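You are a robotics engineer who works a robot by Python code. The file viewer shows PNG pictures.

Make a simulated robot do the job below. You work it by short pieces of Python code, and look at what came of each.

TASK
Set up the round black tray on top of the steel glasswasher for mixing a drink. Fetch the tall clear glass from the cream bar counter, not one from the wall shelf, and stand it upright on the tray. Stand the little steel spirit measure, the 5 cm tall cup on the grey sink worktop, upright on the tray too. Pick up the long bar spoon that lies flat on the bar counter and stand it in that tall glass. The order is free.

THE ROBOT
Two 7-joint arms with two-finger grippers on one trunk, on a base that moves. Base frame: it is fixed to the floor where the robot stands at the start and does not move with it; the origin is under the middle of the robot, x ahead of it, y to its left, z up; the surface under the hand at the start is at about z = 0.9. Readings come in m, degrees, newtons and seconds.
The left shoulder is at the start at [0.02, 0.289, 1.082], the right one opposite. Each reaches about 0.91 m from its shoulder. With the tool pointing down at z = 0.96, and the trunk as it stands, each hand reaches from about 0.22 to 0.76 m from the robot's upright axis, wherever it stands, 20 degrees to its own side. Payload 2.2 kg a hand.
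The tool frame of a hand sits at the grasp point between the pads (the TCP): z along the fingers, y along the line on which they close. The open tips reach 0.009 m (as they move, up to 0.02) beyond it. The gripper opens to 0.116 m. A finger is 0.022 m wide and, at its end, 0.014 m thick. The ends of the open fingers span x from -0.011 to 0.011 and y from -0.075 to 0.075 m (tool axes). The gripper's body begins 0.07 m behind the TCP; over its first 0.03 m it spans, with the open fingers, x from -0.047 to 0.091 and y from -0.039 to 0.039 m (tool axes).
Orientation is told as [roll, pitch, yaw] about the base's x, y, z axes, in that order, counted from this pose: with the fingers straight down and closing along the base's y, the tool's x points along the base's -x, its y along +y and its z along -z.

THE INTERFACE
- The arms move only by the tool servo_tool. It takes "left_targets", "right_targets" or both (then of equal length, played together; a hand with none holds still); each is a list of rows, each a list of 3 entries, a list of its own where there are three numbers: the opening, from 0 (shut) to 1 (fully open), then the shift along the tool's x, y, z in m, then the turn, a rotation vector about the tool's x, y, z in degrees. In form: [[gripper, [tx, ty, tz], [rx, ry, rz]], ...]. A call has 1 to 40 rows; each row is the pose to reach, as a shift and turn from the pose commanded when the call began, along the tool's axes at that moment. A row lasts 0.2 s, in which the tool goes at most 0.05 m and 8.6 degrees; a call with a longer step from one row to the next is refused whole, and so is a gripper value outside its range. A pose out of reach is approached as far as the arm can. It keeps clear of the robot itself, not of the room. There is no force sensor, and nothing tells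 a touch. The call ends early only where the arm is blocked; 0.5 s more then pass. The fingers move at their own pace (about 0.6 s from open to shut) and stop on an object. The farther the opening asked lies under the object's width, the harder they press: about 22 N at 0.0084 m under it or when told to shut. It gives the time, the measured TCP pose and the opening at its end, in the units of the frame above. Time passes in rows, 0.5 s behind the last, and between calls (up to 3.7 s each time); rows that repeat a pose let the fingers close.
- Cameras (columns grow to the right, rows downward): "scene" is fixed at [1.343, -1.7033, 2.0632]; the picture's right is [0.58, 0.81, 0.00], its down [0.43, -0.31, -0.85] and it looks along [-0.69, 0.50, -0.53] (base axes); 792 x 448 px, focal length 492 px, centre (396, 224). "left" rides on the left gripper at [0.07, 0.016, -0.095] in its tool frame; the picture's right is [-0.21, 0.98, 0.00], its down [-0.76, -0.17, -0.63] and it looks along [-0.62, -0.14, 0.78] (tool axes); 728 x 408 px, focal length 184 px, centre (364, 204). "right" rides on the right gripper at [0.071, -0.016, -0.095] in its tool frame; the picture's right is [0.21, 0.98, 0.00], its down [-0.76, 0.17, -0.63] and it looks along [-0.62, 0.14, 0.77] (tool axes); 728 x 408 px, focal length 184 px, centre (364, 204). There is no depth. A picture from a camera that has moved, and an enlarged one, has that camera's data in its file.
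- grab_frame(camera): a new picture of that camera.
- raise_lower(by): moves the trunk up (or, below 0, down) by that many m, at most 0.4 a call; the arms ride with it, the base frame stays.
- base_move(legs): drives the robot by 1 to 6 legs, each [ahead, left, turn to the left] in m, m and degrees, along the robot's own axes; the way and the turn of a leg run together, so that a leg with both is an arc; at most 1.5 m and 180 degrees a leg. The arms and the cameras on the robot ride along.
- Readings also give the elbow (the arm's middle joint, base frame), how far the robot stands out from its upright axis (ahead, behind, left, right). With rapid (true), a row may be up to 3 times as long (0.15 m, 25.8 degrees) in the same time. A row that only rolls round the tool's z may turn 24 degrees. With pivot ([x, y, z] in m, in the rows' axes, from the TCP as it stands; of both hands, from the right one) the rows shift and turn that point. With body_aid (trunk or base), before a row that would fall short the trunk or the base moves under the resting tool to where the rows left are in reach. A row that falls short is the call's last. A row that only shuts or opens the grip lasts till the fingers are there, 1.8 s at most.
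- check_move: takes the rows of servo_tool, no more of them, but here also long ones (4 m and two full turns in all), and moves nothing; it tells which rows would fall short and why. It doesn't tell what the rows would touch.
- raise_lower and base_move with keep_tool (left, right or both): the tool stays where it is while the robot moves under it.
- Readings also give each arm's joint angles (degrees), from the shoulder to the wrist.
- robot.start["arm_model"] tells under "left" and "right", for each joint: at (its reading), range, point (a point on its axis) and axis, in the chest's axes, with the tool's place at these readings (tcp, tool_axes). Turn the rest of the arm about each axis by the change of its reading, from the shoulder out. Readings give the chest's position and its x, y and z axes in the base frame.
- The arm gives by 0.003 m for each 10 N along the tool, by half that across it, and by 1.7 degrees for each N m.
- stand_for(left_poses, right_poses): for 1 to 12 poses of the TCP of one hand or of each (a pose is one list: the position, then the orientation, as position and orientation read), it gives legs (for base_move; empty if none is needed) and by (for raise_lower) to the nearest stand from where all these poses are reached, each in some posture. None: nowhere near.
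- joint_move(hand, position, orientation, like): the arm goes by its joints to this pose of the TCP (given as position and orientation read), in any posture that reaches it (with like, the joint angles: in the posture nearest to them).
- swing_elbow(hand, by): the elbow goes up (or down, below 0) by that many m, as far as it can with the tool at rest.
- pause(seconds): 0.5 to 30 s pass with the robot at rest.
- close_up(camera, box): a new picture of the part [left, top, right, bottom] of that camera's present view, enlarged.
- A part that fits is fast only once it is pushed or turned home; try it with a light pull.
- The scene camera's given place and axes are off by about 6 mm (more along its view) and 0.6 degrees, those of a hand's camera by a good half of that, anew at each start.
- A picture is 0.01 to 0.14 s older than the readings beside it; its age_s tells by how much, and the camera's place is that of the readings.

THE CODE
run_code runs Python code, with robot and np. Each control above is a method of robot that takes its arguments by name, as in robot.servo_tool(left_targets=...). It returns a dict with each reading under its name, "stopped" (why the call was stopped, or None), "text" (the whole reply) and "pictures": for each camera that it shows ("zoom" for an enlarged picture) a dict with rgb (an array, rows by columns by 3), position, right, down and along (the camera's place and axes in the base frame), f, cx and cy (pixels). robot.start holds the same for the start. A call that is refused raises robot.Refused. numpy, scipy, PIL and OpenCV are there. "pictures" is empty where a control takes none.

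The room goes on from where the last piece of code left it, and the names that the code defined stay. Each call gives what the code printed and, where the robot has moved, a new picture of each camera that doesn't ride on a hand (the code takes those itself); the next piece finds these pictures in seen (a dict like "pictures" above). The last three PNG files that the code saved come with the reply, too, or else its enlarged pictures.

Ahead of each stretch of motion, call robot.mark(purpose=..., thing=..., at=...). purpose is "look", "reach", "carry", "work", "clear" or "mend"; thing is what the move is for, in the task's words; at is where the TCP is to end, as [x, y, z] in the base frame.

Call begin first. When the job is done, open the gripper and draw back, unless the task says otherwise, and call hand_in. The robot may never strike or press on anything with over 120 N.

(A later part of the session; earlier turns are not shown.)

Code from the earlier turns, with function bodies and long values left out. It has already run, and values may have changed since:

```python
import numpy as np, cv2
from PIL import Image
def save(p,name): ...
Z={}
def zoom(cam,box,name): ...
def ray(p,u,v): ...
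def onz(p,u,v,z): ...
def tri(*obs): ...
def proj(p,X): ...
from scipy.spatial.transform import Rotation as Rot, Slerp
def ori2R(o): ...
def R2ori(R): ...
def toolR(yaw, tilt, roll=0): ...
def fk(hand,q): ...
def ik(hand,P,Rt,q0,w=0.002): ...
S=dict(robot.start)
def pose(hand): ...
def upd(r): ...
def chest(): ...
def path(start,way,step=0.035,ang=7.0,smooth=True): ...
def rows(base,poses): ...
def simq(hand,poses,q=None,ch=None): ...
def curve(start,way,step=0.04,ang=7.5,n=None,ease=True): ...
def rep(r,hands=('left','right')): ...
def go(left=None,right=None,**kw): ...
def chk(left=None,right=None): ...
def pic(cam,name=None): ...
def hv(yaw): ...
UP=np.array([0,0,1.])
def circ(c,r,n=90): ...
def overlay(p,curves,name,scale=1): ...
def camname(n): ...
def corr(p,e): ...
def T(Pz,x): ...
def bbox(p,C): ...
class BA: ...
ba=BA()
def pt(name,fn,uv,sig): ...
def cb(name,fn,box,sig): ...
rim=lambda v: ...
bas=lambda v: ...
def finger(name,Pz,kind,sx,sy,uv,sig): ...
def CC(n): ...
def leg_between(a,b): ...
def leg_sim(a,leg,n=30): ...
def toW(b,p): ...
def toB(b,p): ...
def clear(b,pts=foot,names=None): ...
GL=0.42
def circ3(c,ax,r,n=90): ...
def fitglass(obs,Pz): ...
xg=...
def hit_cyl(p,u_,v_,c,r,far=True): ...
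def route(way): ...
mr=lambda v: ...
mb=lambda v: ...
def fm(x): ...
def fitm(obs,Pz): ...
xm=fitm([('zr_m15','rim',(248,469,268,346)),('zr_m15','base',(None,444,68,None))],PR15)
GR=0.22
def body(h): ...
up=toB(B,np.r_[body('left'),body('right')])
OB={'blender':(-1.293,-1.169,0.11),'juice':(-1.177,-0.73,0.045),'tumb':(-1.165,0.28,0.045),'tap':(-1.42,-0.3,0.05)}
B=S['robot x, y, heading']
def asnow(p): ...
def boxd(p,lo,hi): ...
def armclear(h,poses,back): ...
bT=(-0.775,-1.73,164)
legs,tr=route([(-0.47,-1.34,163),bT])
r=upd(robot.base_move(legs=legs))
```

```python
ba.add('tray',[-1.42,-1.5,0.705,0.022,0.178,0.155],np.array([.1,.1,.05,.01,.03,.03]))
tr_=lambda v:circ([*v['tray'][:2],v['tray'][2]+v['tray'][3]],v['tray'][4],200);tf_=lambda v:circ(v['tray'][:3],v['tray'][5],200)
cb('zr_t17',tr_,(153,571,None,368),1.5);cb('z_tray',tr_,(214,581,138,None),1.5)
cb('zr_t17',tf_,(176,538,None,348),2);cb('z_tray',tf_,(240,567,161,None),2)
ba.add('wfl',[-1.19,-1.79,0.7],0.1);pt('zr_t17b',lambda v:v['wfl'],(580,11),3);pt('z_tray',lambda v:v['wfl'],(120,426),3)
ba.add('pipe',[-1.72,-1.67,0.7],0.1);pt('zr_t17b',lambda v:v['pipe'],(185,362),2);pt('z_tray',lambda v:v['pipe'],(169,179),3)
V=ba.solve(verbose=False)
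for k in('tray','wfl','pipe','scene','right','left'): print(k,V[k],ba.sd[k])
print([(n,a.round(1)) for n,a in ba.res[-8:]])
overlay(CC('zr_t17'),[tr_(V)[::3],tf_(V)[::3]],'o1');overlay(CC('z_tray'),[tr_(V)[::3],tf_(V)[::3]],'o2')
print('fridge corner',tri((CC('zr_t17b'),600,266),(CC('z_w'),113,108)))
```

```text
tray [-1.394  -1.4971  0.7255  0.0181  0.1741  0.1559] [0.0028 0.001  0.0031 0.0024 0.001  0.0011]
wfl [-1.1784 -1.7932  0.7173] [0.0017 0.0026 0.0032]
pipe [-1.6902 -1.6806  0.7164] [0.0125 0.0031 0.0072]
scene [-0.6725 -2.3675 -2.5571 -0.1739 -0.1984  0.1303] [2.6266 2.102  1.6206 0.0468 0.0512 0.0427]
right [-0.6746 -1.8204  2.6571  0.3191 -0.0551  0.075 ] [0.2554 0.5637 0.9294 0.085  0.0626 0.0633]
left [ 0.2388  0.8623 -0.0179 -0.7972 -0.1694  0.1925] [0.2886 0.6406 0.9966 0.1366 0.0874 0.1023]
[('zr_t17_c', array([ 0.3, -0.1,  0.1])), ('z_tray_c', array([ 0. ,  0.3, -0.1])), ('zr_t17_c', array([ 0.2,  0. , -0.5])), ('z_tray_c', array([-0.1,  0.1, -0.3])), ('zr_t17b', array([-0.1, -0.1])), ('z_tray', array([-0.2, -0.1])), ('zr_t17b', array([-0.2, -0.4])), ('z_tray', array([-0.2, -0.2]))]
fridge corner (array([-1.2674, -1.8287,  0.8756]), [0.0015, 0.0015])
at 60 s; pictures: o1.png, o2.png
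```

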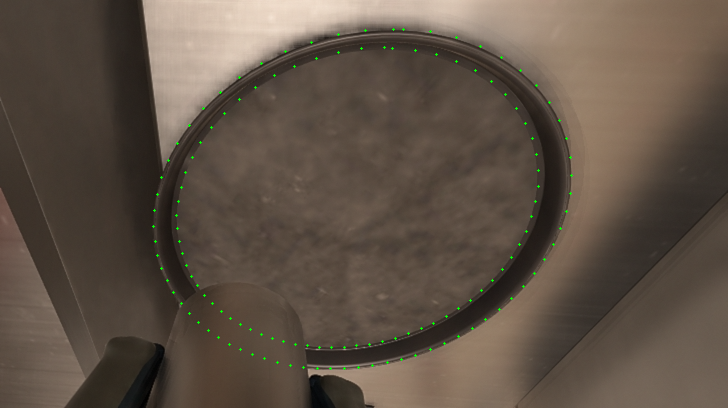

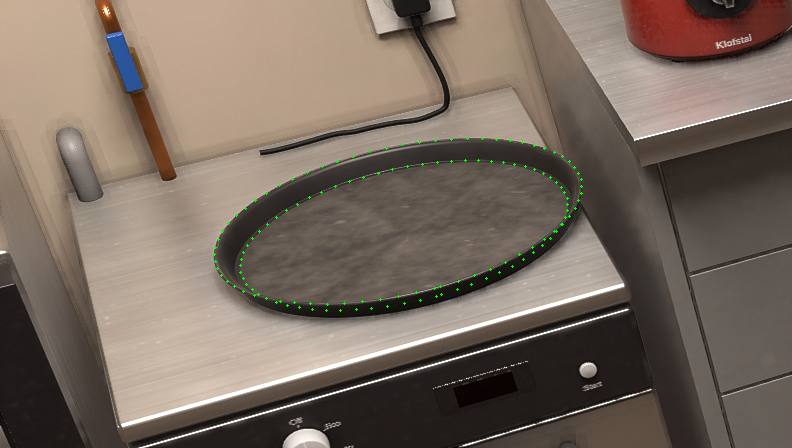

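```python
P,R=pose('right');Rr=toolR(169,25)
mplace=np.array([-1.378,-1.435,V['tray'][2]]);Pm=mplace-Rr@xm[3:];print(Pm,Rr@(xm[:3]-xm[3:]))
robot.mark(purpose='carry',thing='little steel spirit measure',at=[float(x) for x in Pm])
pp=curve((P,R,GR),[(Pm+[0.06,-0.003,0.17],Rr,GR),(Pm+[0.003,0,0.04],Rr,GR)],step=0.04)
print(armclear('right',pp,lambda p:p))
if chk(right=pp):
    r=go(right=pp);PR18=pose('right');pic('right','r18');zoom('right',[240,20,600,222],'zr_t18')
```

```text
[-1.3748 -1.4351  0.7605] [-0.0006 -0.0002  0.0512]
({'blender': 0.145, 'sinkunit': 0.12, 'fridge': 0.371}, np.float64(0.0))
every row is in reach
t 62.7 stopped None base [-0.7547, -1.6985, 165.7] chest [-0.761, -1.701, 1.0829] out [0.684, 0.309, 0.689, 0.403]
  left [-1.2352, -1.7631, 1.0803] [0.2, -69.6, 103.6] gap 0.0595 q [144.5, 63.7, 40.9, 131.1, -38.1, -10.2, -36.3] elbow [-1.0415, -2.2498, 1.2162]
  right [-1.3702, -1.4313, 0.7996] [0.1, -25.1, 168.8] gap 0.0356 q [107.0, 9.3, 45.3, 77.9, 91.5, 41.9, -111.6] elbow [-1.0385, -1.2926, 1.1668]
zr_t18 (408, 728, 3) {'position': array([-1.265 , -1.4375,  0.8555]), 'right': array([ 0.0016, -0.9959, -0.0904]), 'down': array([-0.4403, -0.0819,  0.8942]), 'along': array([-0.8979,  0.0384, -0.4386]), 'f': np.float64(372.4), 'cx': np.float64(250.9), 'cy': np.float64(371.6), 'age_s': np.float64(0.053)}
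at 63 s; pictures: scene, r18.png, zr_t18.png
```

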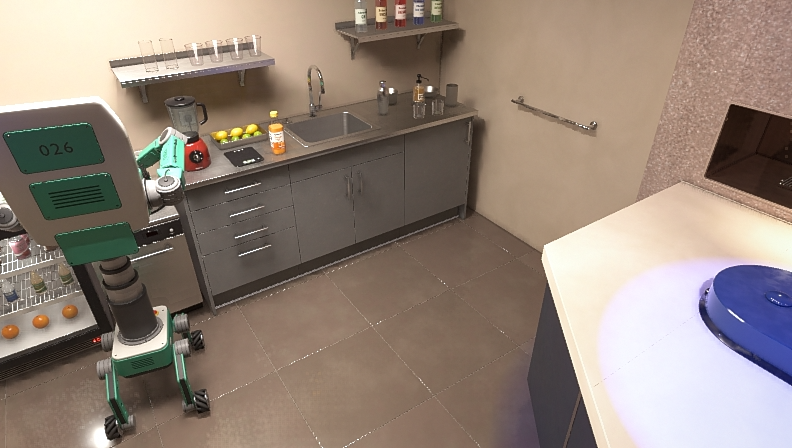

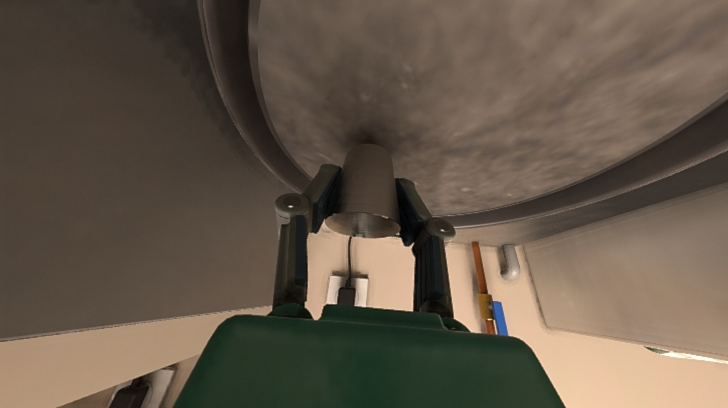

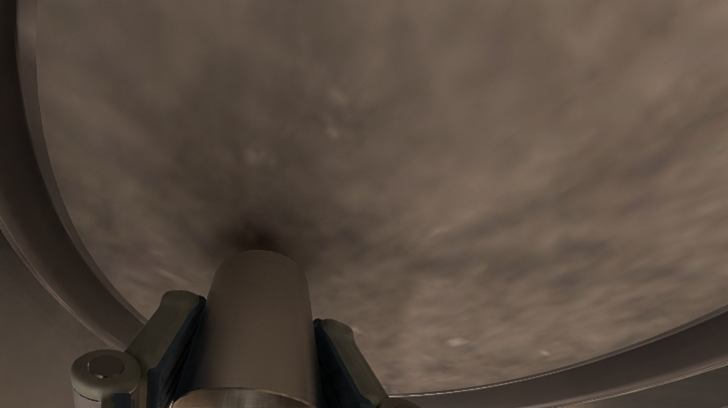

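```python
def warp(nm,z,xs,ys):
    X,Y=np.meshgrid(xs,ys);uv=proj(CC(nm),np.stack([X,Y,np.full_like(X,z)],-1)).astype(np.float32)
    g=cv2.cvtColor(Z[nm]['rgb'],cv2.COLOR_RGB2GRAY).astype(np.float32)
    w=cv2.remap(g,uv[...,0]-.5,uv[...,1]-.5,cv2.INTER_LINEAR,borderMode=cv2.BORDER_REPLICATE)
    return cv2.GaussianBlur(w,(0,0),1.5)-cv2.GaussianBlur(w,(0,0),8)
xs=np.arange(-1.50,-1.33,0.001);ys=np.arange(-1.58,-1.475,0.001)
for z in np.arange(0.716,0.736,0.002):
    a=warp('zr_t17',z,xs,ys);b=warp('zr_t18',z,xs,ys)
    m=cv2.matchTemplate(a,b[8:-8,8:-8],cv2.TM_CCOEFF_NORMED);print(round(z,3),m[8,8].round(3),m.max().round(3),np.array(np.unravel_index(m.argmax(),m.shape))-8)
print(tri((CC('zr_t17'),382,297),(CC('zr_t18'),458,342)),tri((CC('zr_t17'),435,301),(CC('zr_t18'),545,353)),tri((CC('zr_t17'),298,187),(CC('zr_t18'),334,132)))
```

```text
0.716 0.328 0.811 [6 1]
0.718 0.432 0.833 [5 0]
0.72 0.541 0.857 [4 0]
0.722 0.645 0.862 [ 3 -1]
0.724 0.72 0.862 [ 2 -1]
0.726 0.746 0.842 [ 1 -2]
0.728 0.715 0.815 [ 0 -2]
0.73 0.64 0.778 [-1 -3]
0.732 0.53 0.728 [-2 -3]
0.734 0.406 0.669 [-2 -4]
0.736 0.3 0.601 [-3 -5]
(array([-1.4587, -1.5487,  0.728 ]), [0.0014, 0.0014]) (array([-1.4627, -1.603 ,  0.7277]), [0.0004, 0.0004]) (array([-1.3393, -1.4513,  0.7272]), [0.0013, 0.0013])
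at 63 s; pictures: none, as the robot has not moved
```

```python
P,R=pose('right');Pm=np.array([-1.374,-1.434,0.7598])
pp=curve((P,R,GR),[(Pm+[0,0,0.006],Rr,GR)],step=0.02)+[(Pm+[0,0,0.002],Rr,GR),(Pm,Rr,GR)]
r=go(right=pp);PR19=pose('right');zoom('right',[280,120,450,260],'zr_m19');print(T(PR19,xm[3:]))
```

```text
t 64.1 stopped None base [-0.7547, -1.6985, 165.7] chest [-0.7588, -1.7007, 1.0807] out [0.687, 0.309, 0.689, 0.386]
  left [-1.2352, -1.7632, 1.0803] [0.2, -69.6, 103.7] gap 0.0595 q [144.7, 63.6, 41.0, 131.1, -38.0, -10.4, -36.1] elbow [-1.0438, -2.2503, 1.2167]
  right [-1.3737, -1.4371, 0.7598] [0.2, -25.2, 168.8] gap 0.0356 q [103.3, 6.5, 42.8, 74.2, 90.7, 38.8, -110.4] elbow [-1.0462, -1.3048, 1.1424]
zr_m19 (408, 728, 3) {'position': array([-1.2687, -1.441 ,  0.8161]), 'right': array([ 0.0028, -0.9962, -0.0871]), 'down': array([-0.438 , -0.0796,  0.8955]), 'along': array([-0.899 ,  0.0357, -0.4366]), 'f': np.float64(537.3), 'cx': np.float64(361.1), 'cy': np.float64(244.8), 'age_s': np.float64(0.036)}
[-1.377  -1.4371  0.7248]
at 64 s; pictures: scene, zr_m19.png
```

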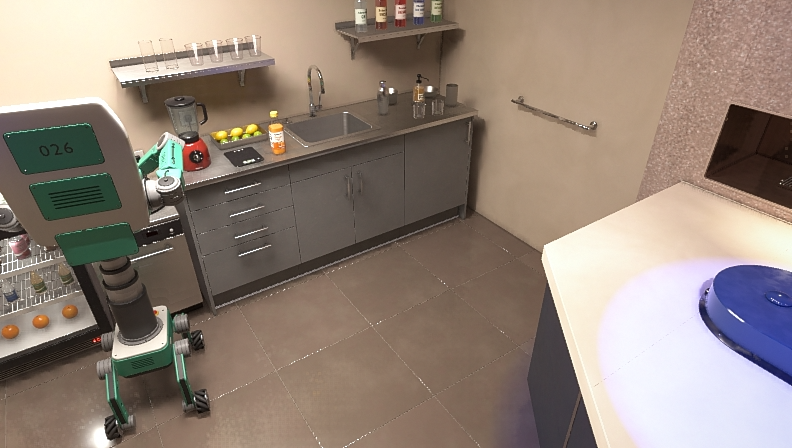

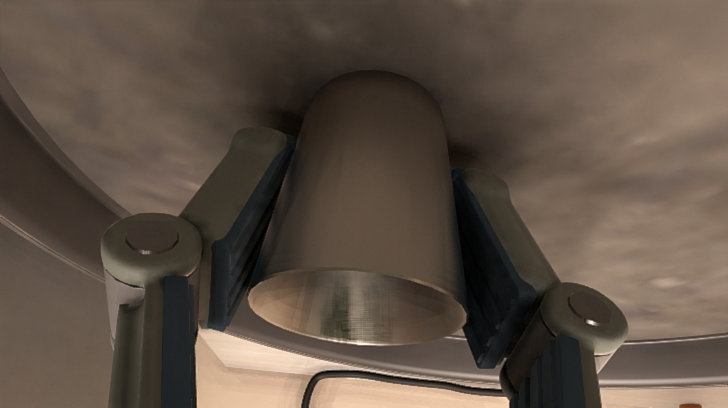

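```python
zoom('right',[380,40,728,240],'zr_t19')
xs=np.arange(-1.48,-1.33,0.001);ys=np.arange(-1.58,-1.495,0.001)
for other in('zr_t18','zr_t17'):
  for z in np.arange(0.718,0.732,0.002):
    a=warp(other,z,xs,ys);b=warp('zr_t19',z,xs,ys)
    m=cv2.matchTemplate(a,b[8:-8,8:-8],cv2.TM_CCOEFF_NORMED);print(other,round(z,3),m[8,8].round(3),m.max().round(3),np.array(np.unravel_index(m.argmax(),m.shape))-8)
xm2=fitm([('zr_m19','rim',(248,469,268,346)),('zr_m19','base',(None,444,69,None))],PR19);print(T(PR19,xm2[3:]))
```

```text
zr_t19 (408, 728, 3) {'position': array([-1.2687, -1.441 ,  0.8161]), 'right': array([ 0.0028, -0.9962, -0.0871]), 'down': array([-0.438 , -0.0796,  0.8955]), 'along': array([-0.899 ,  0.0357, -0.4366]), 'f': np.float64(376.1), 'cx': np.float64(-14.6), 'cy': np.float64(334.6), 'age_s': np.float64(0.036)}
zr_t18 0.718 0.628 0.819 [1 3]
zr_t18 0.72 0.721 0.823 [1 2]
zr_t18 0.722 0.774 0.807 [0 1]
zr_t18 0.724 0.798 0.798 [0 0]
zr_t18 0.726 0.74 0.749 [-1 -1]
zr_t18 0.728 0.627 0.698 [-1 -2]
zr_t18 0.73 0.482 0.645 [-2 -3]
zr_t18 0.732 0.341 0.582 [-2 -4]
zr_t17 0.718 0.208 0.712 [7 2]
zr_t17 0.72 0.369 0.753 [5 1]
zr_t17 0.722 0.564 0.77 [4 0]
zr_t17 0.724 0.713 0.795 [ 2 -1]
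zr_t17 0.726 0.655 0.752 [ 1 -2]
zr_t17 0.728 0.455 0.681 [-1 -4]
zr_t17 0.73 0.236 0.58 [-2 -5]
zr_t17 0.732 0.091 0.482 [-4 -7]
[ 0.5 -0.6  0.5  0.  -0.6  0.1  0.6]
[-1.3775 -1.4363  0.7254]
at 64 s; pictures: zr_t19.png
```

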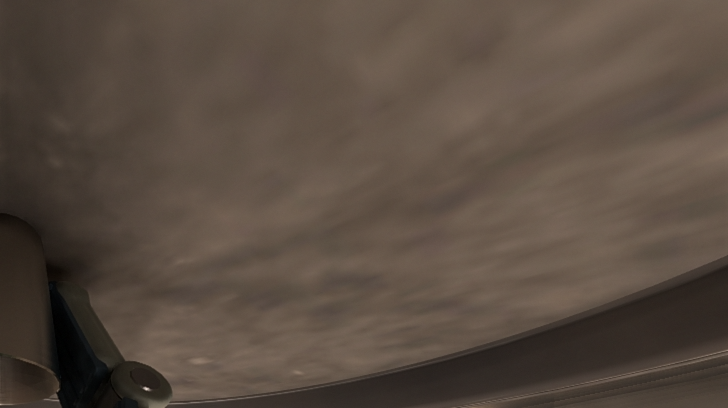

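```python
P,R=pose('right');Pd=P-[0,0,0.0012];Prest=np.array([-1.19,-1.425,0.97])
robot.mark(purpose='clear',thing='little steel spirit measure',at=[float(x) for x in Prest])
pp=[(Pd,R,GR),(Pd,R,0.6)]+curve((Pd,R,0.6),[(Pd-R[:,2]*0.06,R,0.6),(Prest,R,0.6)],step=0.035)
print(armclear('right',pp,lambda p:p))
if chk(right=pp):
    r=go(right=pp);PR20=pose('right');pic('right','r20');zoom('right',[300,60,560,210],'zr_t20')
```

```text
({'blender': 0.147, 'sinkunit': 0.121, 'fridge': 0.365}, np.float64(0.0))
every row is in reach
t 67.2 stopped None base [-0.7546, -1.6985, 165.7] chest [-0.7583, -1.7006, 1.0806] out [0.513, 0.309, 0.688, 0.503]
  left [-1.2352, -1.7631, 1.0802] [0.2, -69.6, 103.7] gap 0.0595 q [144.4, 63.7, 41.2, 130.9, -37.9, -10.6, -36.3] elbow [-1.0431, -2.2519, 1.2133]
  right [-1.1919, -1.4261, 0.9699] [-0.1, -24.9, 169.1] gap 0.0675 q [138.5, 25.8, 46.8, 119.4, 95.1, 50.9, -99.4] elbow [-0.9012, -1.2225, 1.3215]
zr_t20 (408, 728, 3) {'position': array([-1.0871, -1.4302,  1.0272]), 'right': array([ 0.0075, -0.9958, -0.0914]), 'down': array([-0.4441, -0.0852,  0.8919]), 'along': array([-0.896 ,  0.034 , -0.4428]), 'f': np.float64(501.5), 'cx': np.float64(184.5), 'cy': np.float64(391.7), 'age_s': np.float64(0.051)}
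at 67 s; pictures: scene, r20.png, zr_t20.png
```

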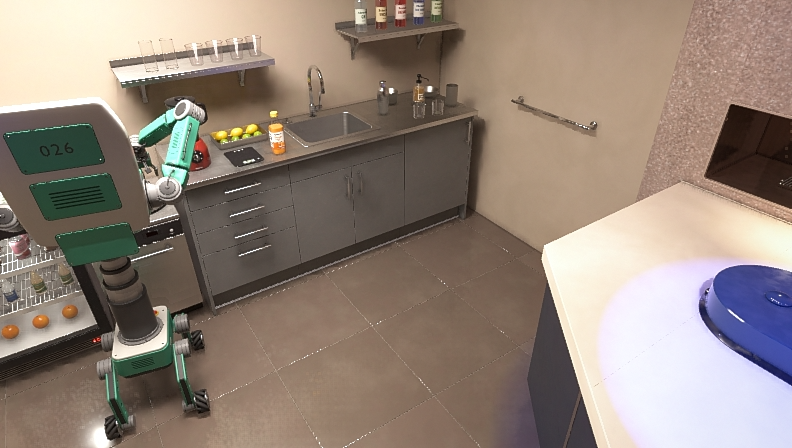

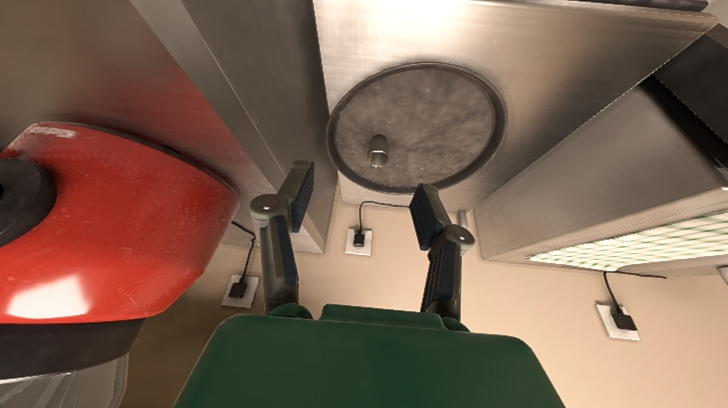

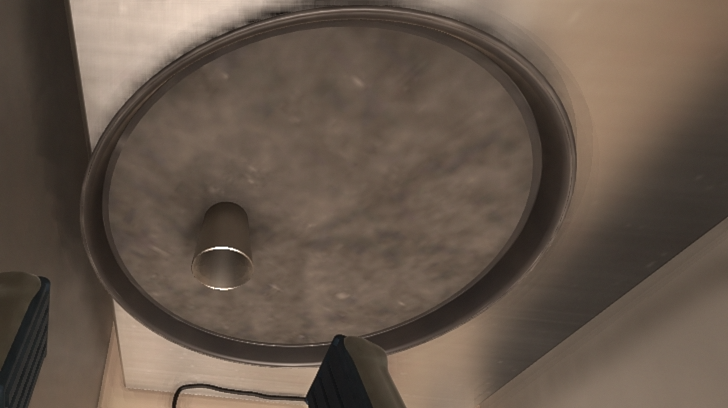

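```python
P,R=pose('left');Rl=toolR(150,70)
a=Rl@(xg[:3]-xg[3:]);a/=np.linalg.norm(a);Rl=Rot.from_rotvec(np.cross(a,UP)).as_matrix()@Rl;print(R2ori(Rl))
gplace=np.array([-1.398,-1.548,0.7245]);Pg=gplace-Rl@xg[3:];print(Pg)
robot.mark(purpose='carry',thing='tall clear glass with the bar spoon',at=[float(x) for x in Pg])
pp=curve((P,R,GL),[(np.array([-1.335,-1.63,1.03]),toolR(135,70),GL),(Pg+[0.006,-0.008,0.10],Rl,GL),(Pg+[0,0,0.025],Rl,GL)],step=0.032,ang=6)
print(len(pp),armclear('left',pp,lambda p:p))
if chk(left=pp+[(Pg,Rl,GL)]):
    r=go(left=pp);PL21=pose('left');pic('left','l21');pic('right','r21');zoom('right',[340,80,560,230],'zr_t21')
```

```text
[  0.3774 -70.509  149.6448]
[-1.3959 -1.5504  0.8273]
14 ({'blender': 0.295, 'sinkunit': 0.235, 'fridge': 0.159}, np.float64(0.0))
every row is in reach
t 71.2 stopped None base [-0.7547, -1.6985, 165.7] chest [-0.7597, -1.6968, 1.0832] out [0.693, 0.309, 0.355, 0.506]
  left [-1.3972, -1.5544, 0.8493] [0.4, -70.4, 149.5] gap 0.0595 q [115.4, -11.1, 23.9, 94.4, 12.5, 51.5, -22.6] elbow [-1.1457, -1.8132, 1.2108]
  right [-1.1915, -1.4225, 0.9701] [0.0, -24.6, 169.0] gap 0.0675 q [138.5, 25.7, 46.8, 119.6, 94.9, 50.8, -99.0] elbow [-0.8981, -1.2234, 1.3224]
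zr_t21 (408, 728, 3) {'position': array([-1.0857, -1.4284,  1.026 ]), 'right': array([ 0.0051, -0.9959, -0.0901]), 'down': array([-0.4455, -0.0829,  0.8914]), 'along': array([-0.8953,  0.0356, -0.4441]), 'f': np.float64(501.5), 'cx': np.float64(130.1), 'cy': np.float64(337.3), 'age_s': np.float64(0.049)}
at 71 s; pictures: scene, l21.png, r21.png, zr_t21.png
```

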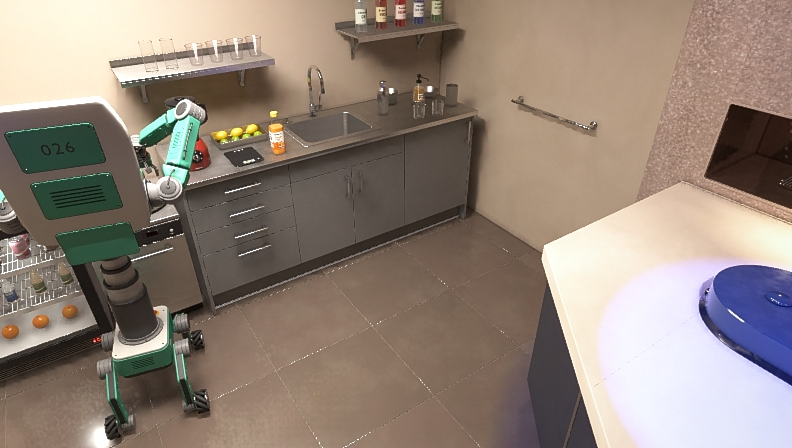

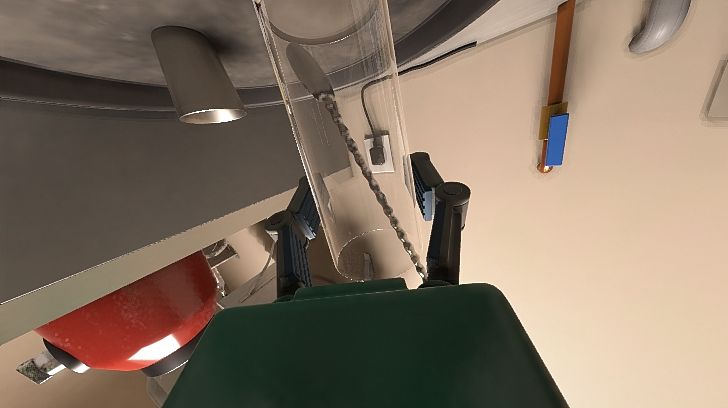

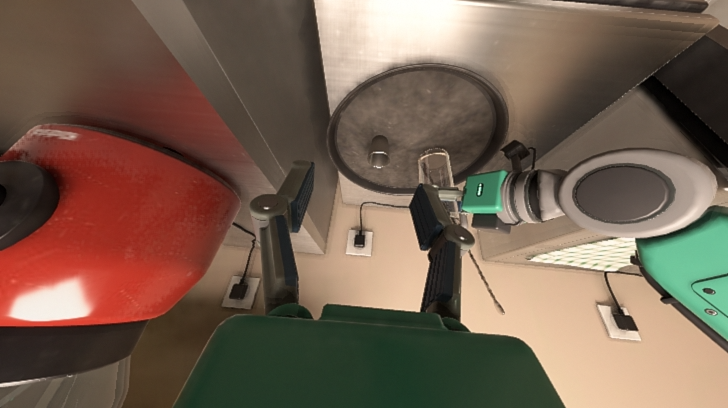

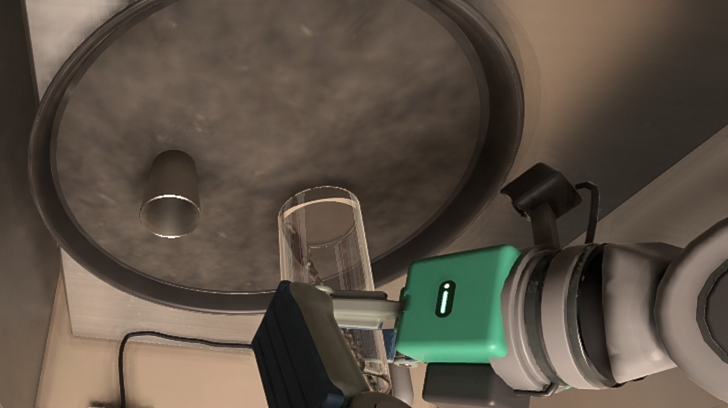

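```python
P,R=pose('left');Pq=np.array([P[0],P[1],0.8278])
pp=[(P+(Pq-P)*t,R,GL) for t in (0.3,0.6,0.8,0.92,1.0)]
r=go(left=pp);PL22=pose('left');pic('left','l22');zoom('right',[390,120,490,200],'zr_t22');zoom('left',[120,0,420,168],'zl_t22')
print(T(PL22,xg[3:]))
```

```text
t 72.5 stopped None base [-0.7547, -1.6985, 165.7] chest [-0.7596, -1.6968, 1.0833] out [0.692, 0.309, 0.355, 0.506]
  left [-1.3959, -1.5527, 0.8301] [0.5, -70.3, 149.5] gap 0.0595 q [112.6, -11.6, 23.2, 92.7, 11.6, 52.6, -22.2] elbow [-1.1507, -1.8105, 1.194]
  right [-1.1913, -1.4224, 0.9702] [0.0, -24.6, 169.0] gap 0.0675 q [138.5, 25.7, 46.8, 119.6, 94.9, 50.8, -99.0] elbow [-0.8981, -1.2234, 1.3224]
zr_t22 (408, 728, 3) {'position': array([-1.0855, -1.4284,  1.026 ]), 'right': array([ 0.005, -0.996, -0.09 ]), 'down': array([-0.4453, -0.0827,  0.8915]), 'along': array([-0.8954,  0.0356, -0.4439]), 'f': np.float64(940.2), 'cx': np.float64(-23.6), 'cy': np.float64(428.4), 'age_s': np.float64(0.032)}
zl_t22 (408, 728, 3) {'position': array([-1.3076, -1.6241,  0.7955]), 'right': array([-0.551 , -0.8089,  0.2054]), 'down': array([ 0.3809, -0.0248,  0.9243]), 'along': array([-0.7426,  0.5874,  0.3217]), 'f': np.float64(447.4), 'cx': np.float64(592.1), 'cy': np.float64(495.0), 'age_s': np.float64(0.047)}
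[-1.3977 -1.5505  0.7273]
at 72 s; pictures: scene, l22.png, zr_t22.png, zl_t22.png
```

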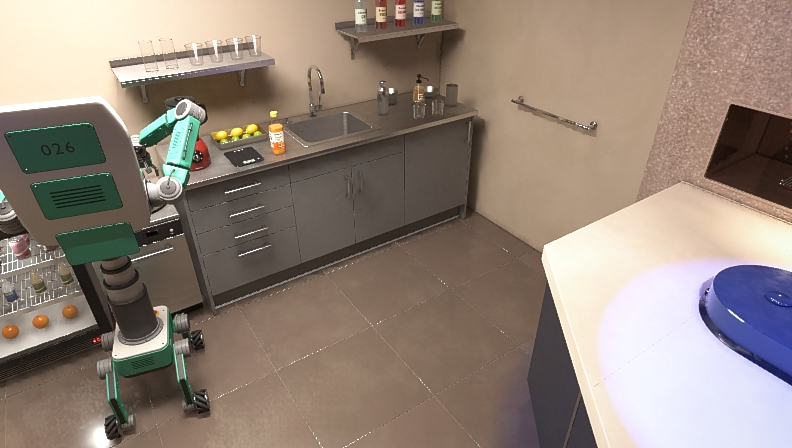

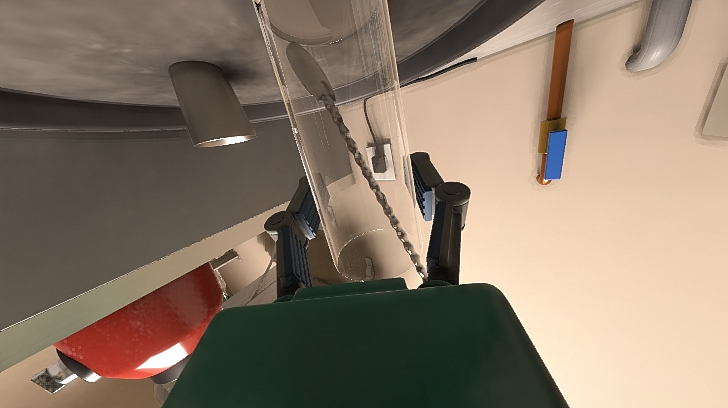

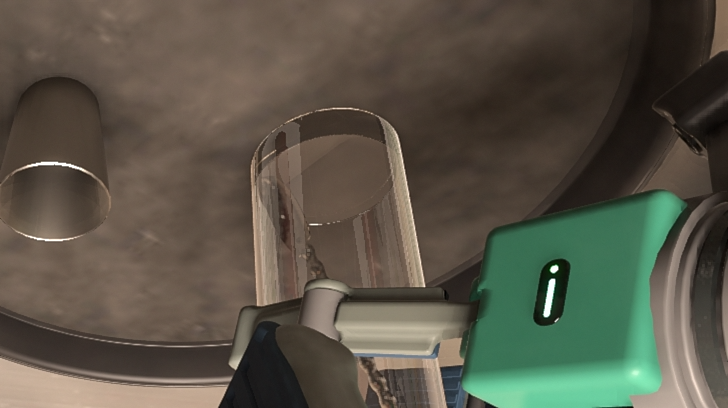

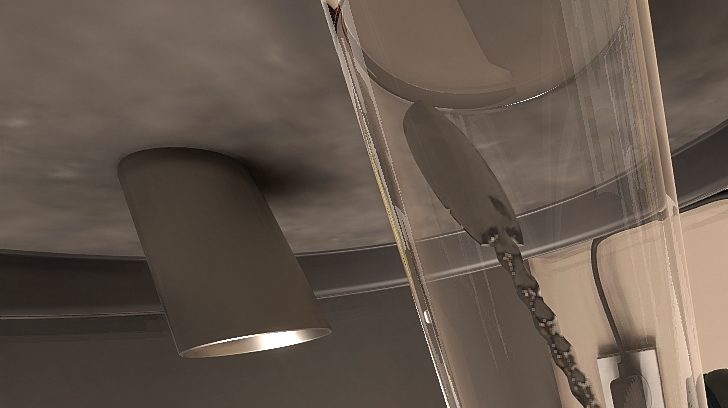

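```python
P,R=pose('left');Pb=P-R[:,2]*0.15+np.array([0,0,0.045])
robot.mark(purpose='clear',thing='tall clear glass',at=[float(x) for x in Pb])
pp=[(P,R,0.92)]+curve((P,R,0.92),[(P-R[:,2]*0.075,R,0.92),(Pb,R,0.92)],step=0.03)
print(armclear('left',pp,lambda p:p))
if chk(left=pp):
    r=go(left=pp);pic('left','l23');pic('right','r23');zoom('right',[330,90,570,330],'zr_t23')
```

```text
({'blender': 0.297, 'sinkunit': 0.238, 'fridge': 0.138}, np.float64(0.0))
every row is in reach
t 75.5 stopped None base [-0.7547, -1.6985, 165.7] chest [-0.759, -1.6969, 1.0838] out [0.556, 0.309, 0.351, 0.505]
  left [-1.2736, -1.6219, 0.9237] [1.3, -70.4, 148.8] gap 0.1048 q [132.8, -6.8, 30.4, 126.5, 16.6, 66.5, -20.9] elbow [-1.1026, -1.8481, 1.3093]
  right [-1.1911, -1.4225, 0.9703] [0.0, -24.8, 169.0] gap 0.0675 q [138.3, 25.6, 46.7, 119.5, 94.8, 50.7, -99.0] elbow [-0.9024, -1.2244, 1.3197]
zr_t23 (408, 728, 3) {'position': array([-1.0853, -1.4284,  1.0261]), 'right': array([ 0.005, -0.996, -0.09 ]), 'down': array([-0.4452, -0.0828,  0.8916]), 'along': array([-0.8955,  0.0356, -0.4438]), 'f': np.float64(313.4), 'cx': np.float64(217.8), 'cy': np.float64(193.8), 'age_s': np.float64(0.047)}
at 76 s; pictures: scene, l23.png, r23.png, zr_t23.png
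```

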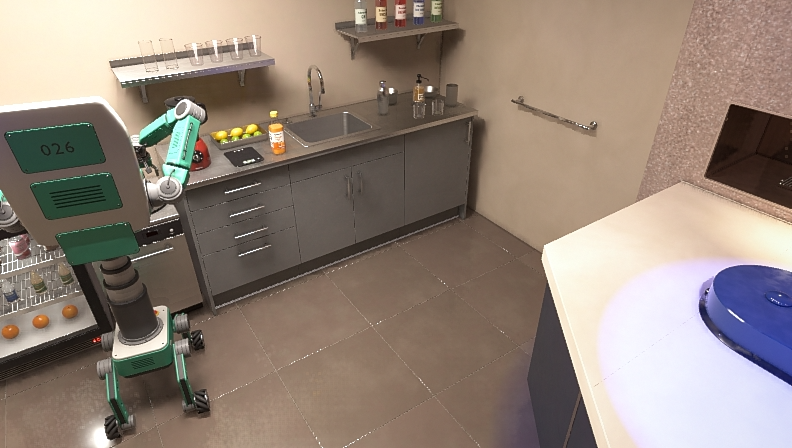

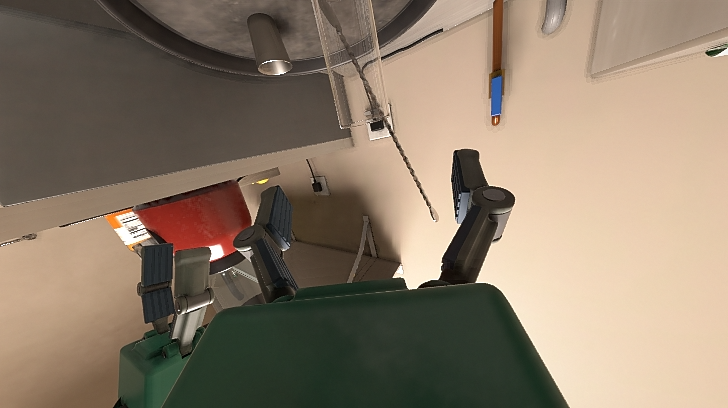

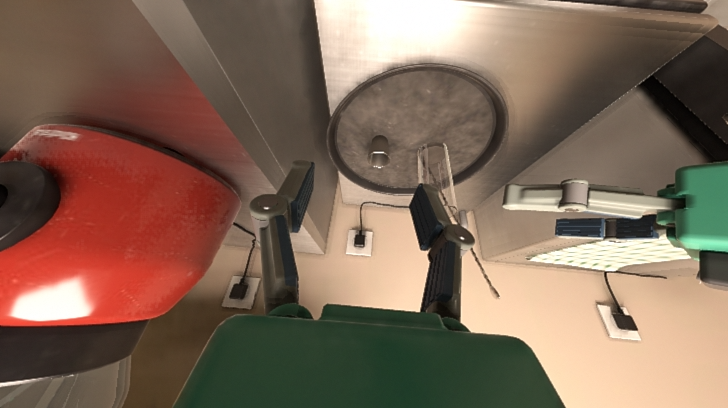

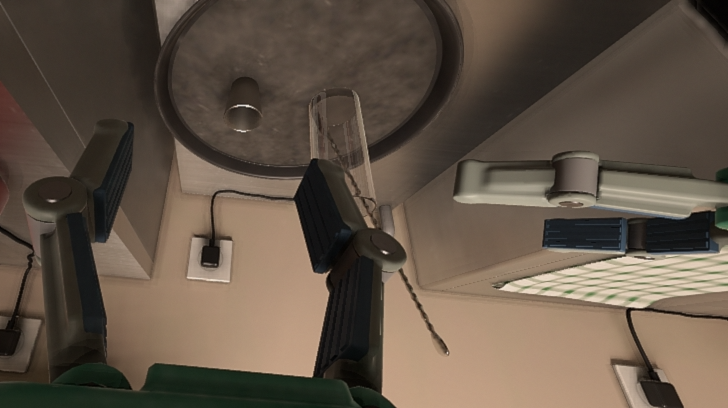

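```python
zoom('left',[220,0,470,230],'zl_f');zoom('scene',[360,60,492,135],'z_sink2');zoom('scene',[140,85,300,200],'z_bl2')
g=np.array([-1.398,-1.5505,0.7245]);m=np.array([-1.3773,-1.4367,0.7245])
cs=[circ(g,0.0297,30),circ(g+[0,0,0.15],0.0321,30),circ(m,0.017,20),circ(m+[0,0,0.051],0.0231,20)]
overlay(CC('zl_f'),cs,'o1');overlay(CC('zr_t23'),cs+[tr_(V)[::4]],'o2',2)
Image.fromarray(np.vstack([Z['z_sink']['rgb'],Z['z_sink2']['rgb']])).save('cmp.png')
top=tri((CC('l23'),435,216),(CC('r23'),497,295));print('spoon top',top,'hands',S['left_position'],S['right_position'])
```

```text
zl_f (408, 728, 3) {'position': array([-1.1842, -1.6915,  0.8905]), 'right': array([-0.55  , -0.8082,  0.2103]), 'down': array([ 0.3833, -0.0205,  0.9234]), 'along': array([-0.742 ,  0.5884,  0.3211]), 'f': np.float64(327.0), 'cx': np.float64(397.7), 'cy': np.float64(361.9), 'age_s': np.float64(0.029)}
z_sink2 (448, 792, 3) {'position': array([ 1.343 , -1.7033,  2.0632]), 'right': array([0.5845, 0.8114, 0.    ]), 'down': array([ 0.4304, -0.31  , -0.8477]), 'along': array([-0.6879,  0.4955, -0.5304]), 'f': np.float64(2937.3), 'cx': np.float64(216.8), 'cy': np.float64(979.6), 'age_s': np.float64(0.053)}
z_bl2 (448, 792, 3) {'position': array([ 1.343 , -1.7033,  2.0632]), 'right': array([0.5845, 0.8114, 0.    ]), 'down': array([ 0.4304, -0.31  , -0.8477]), 'along': array([-0.6879,  0.4955, -0.5304]), 'f': np.float64(1915.6), 'cx': np.float64(1081.6), 'cy': np.float64(541.5), 'age_s': np.float64(0.053)}
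spoon top (array([-1.3967, -1.6278,  1.002 ]), [0.0009, 0.0009]) hands [-1.2736, -1.6219, 0.9237] [-1.1911, -1.4225, 0.9703]
at 76 s; pictures: o1.png, o2.png, cmp.png
```

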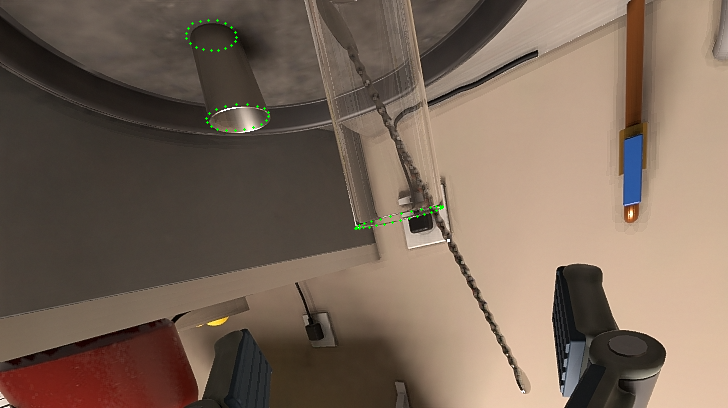

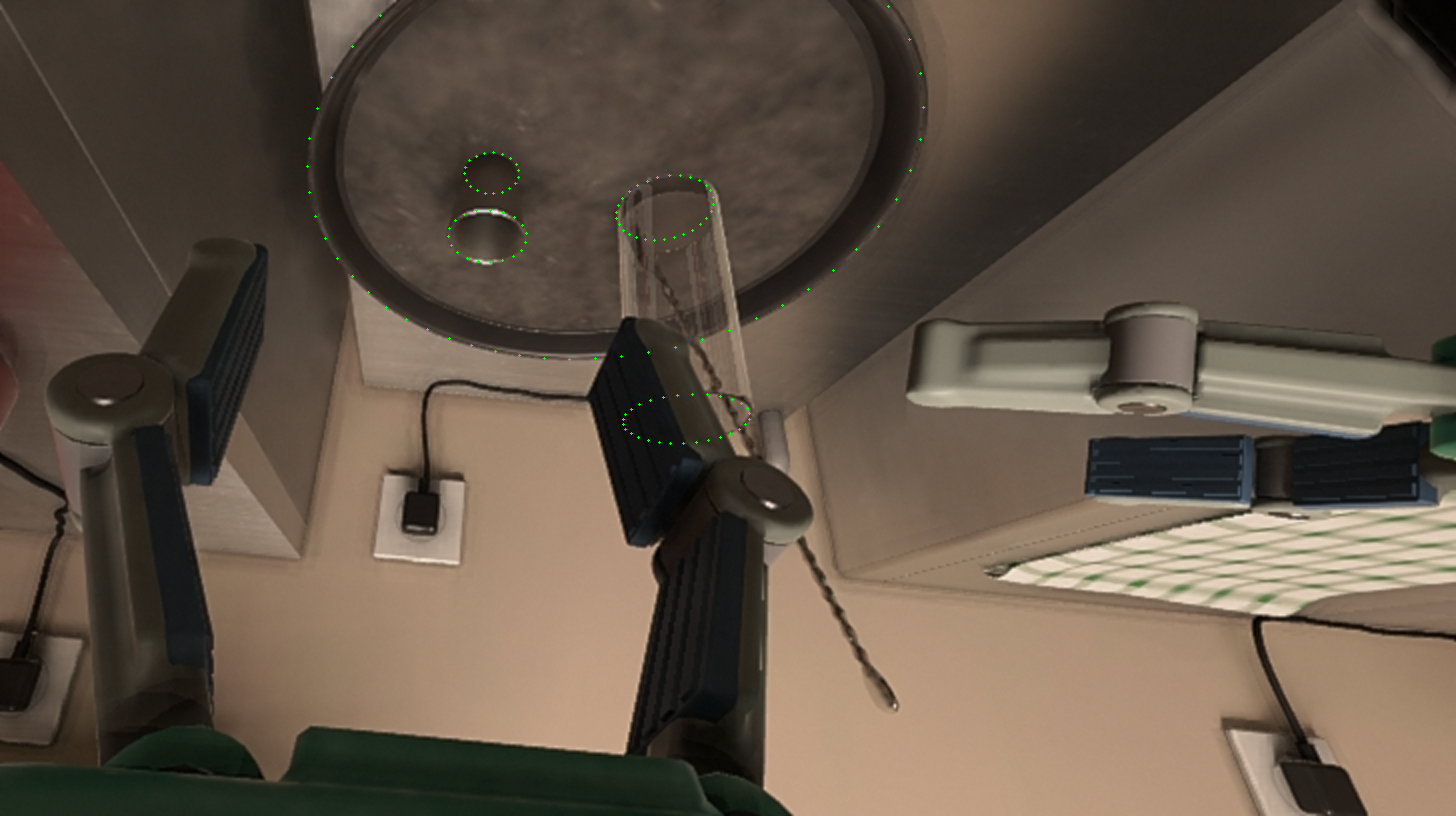

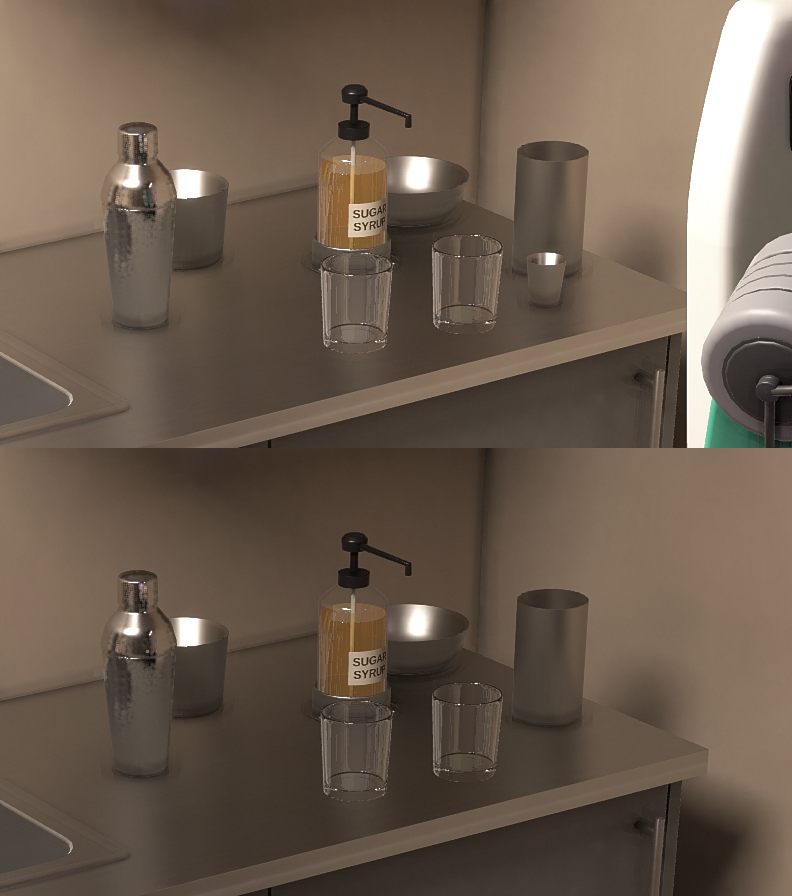

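Request:
hand_in()

```text
Handed in.
```

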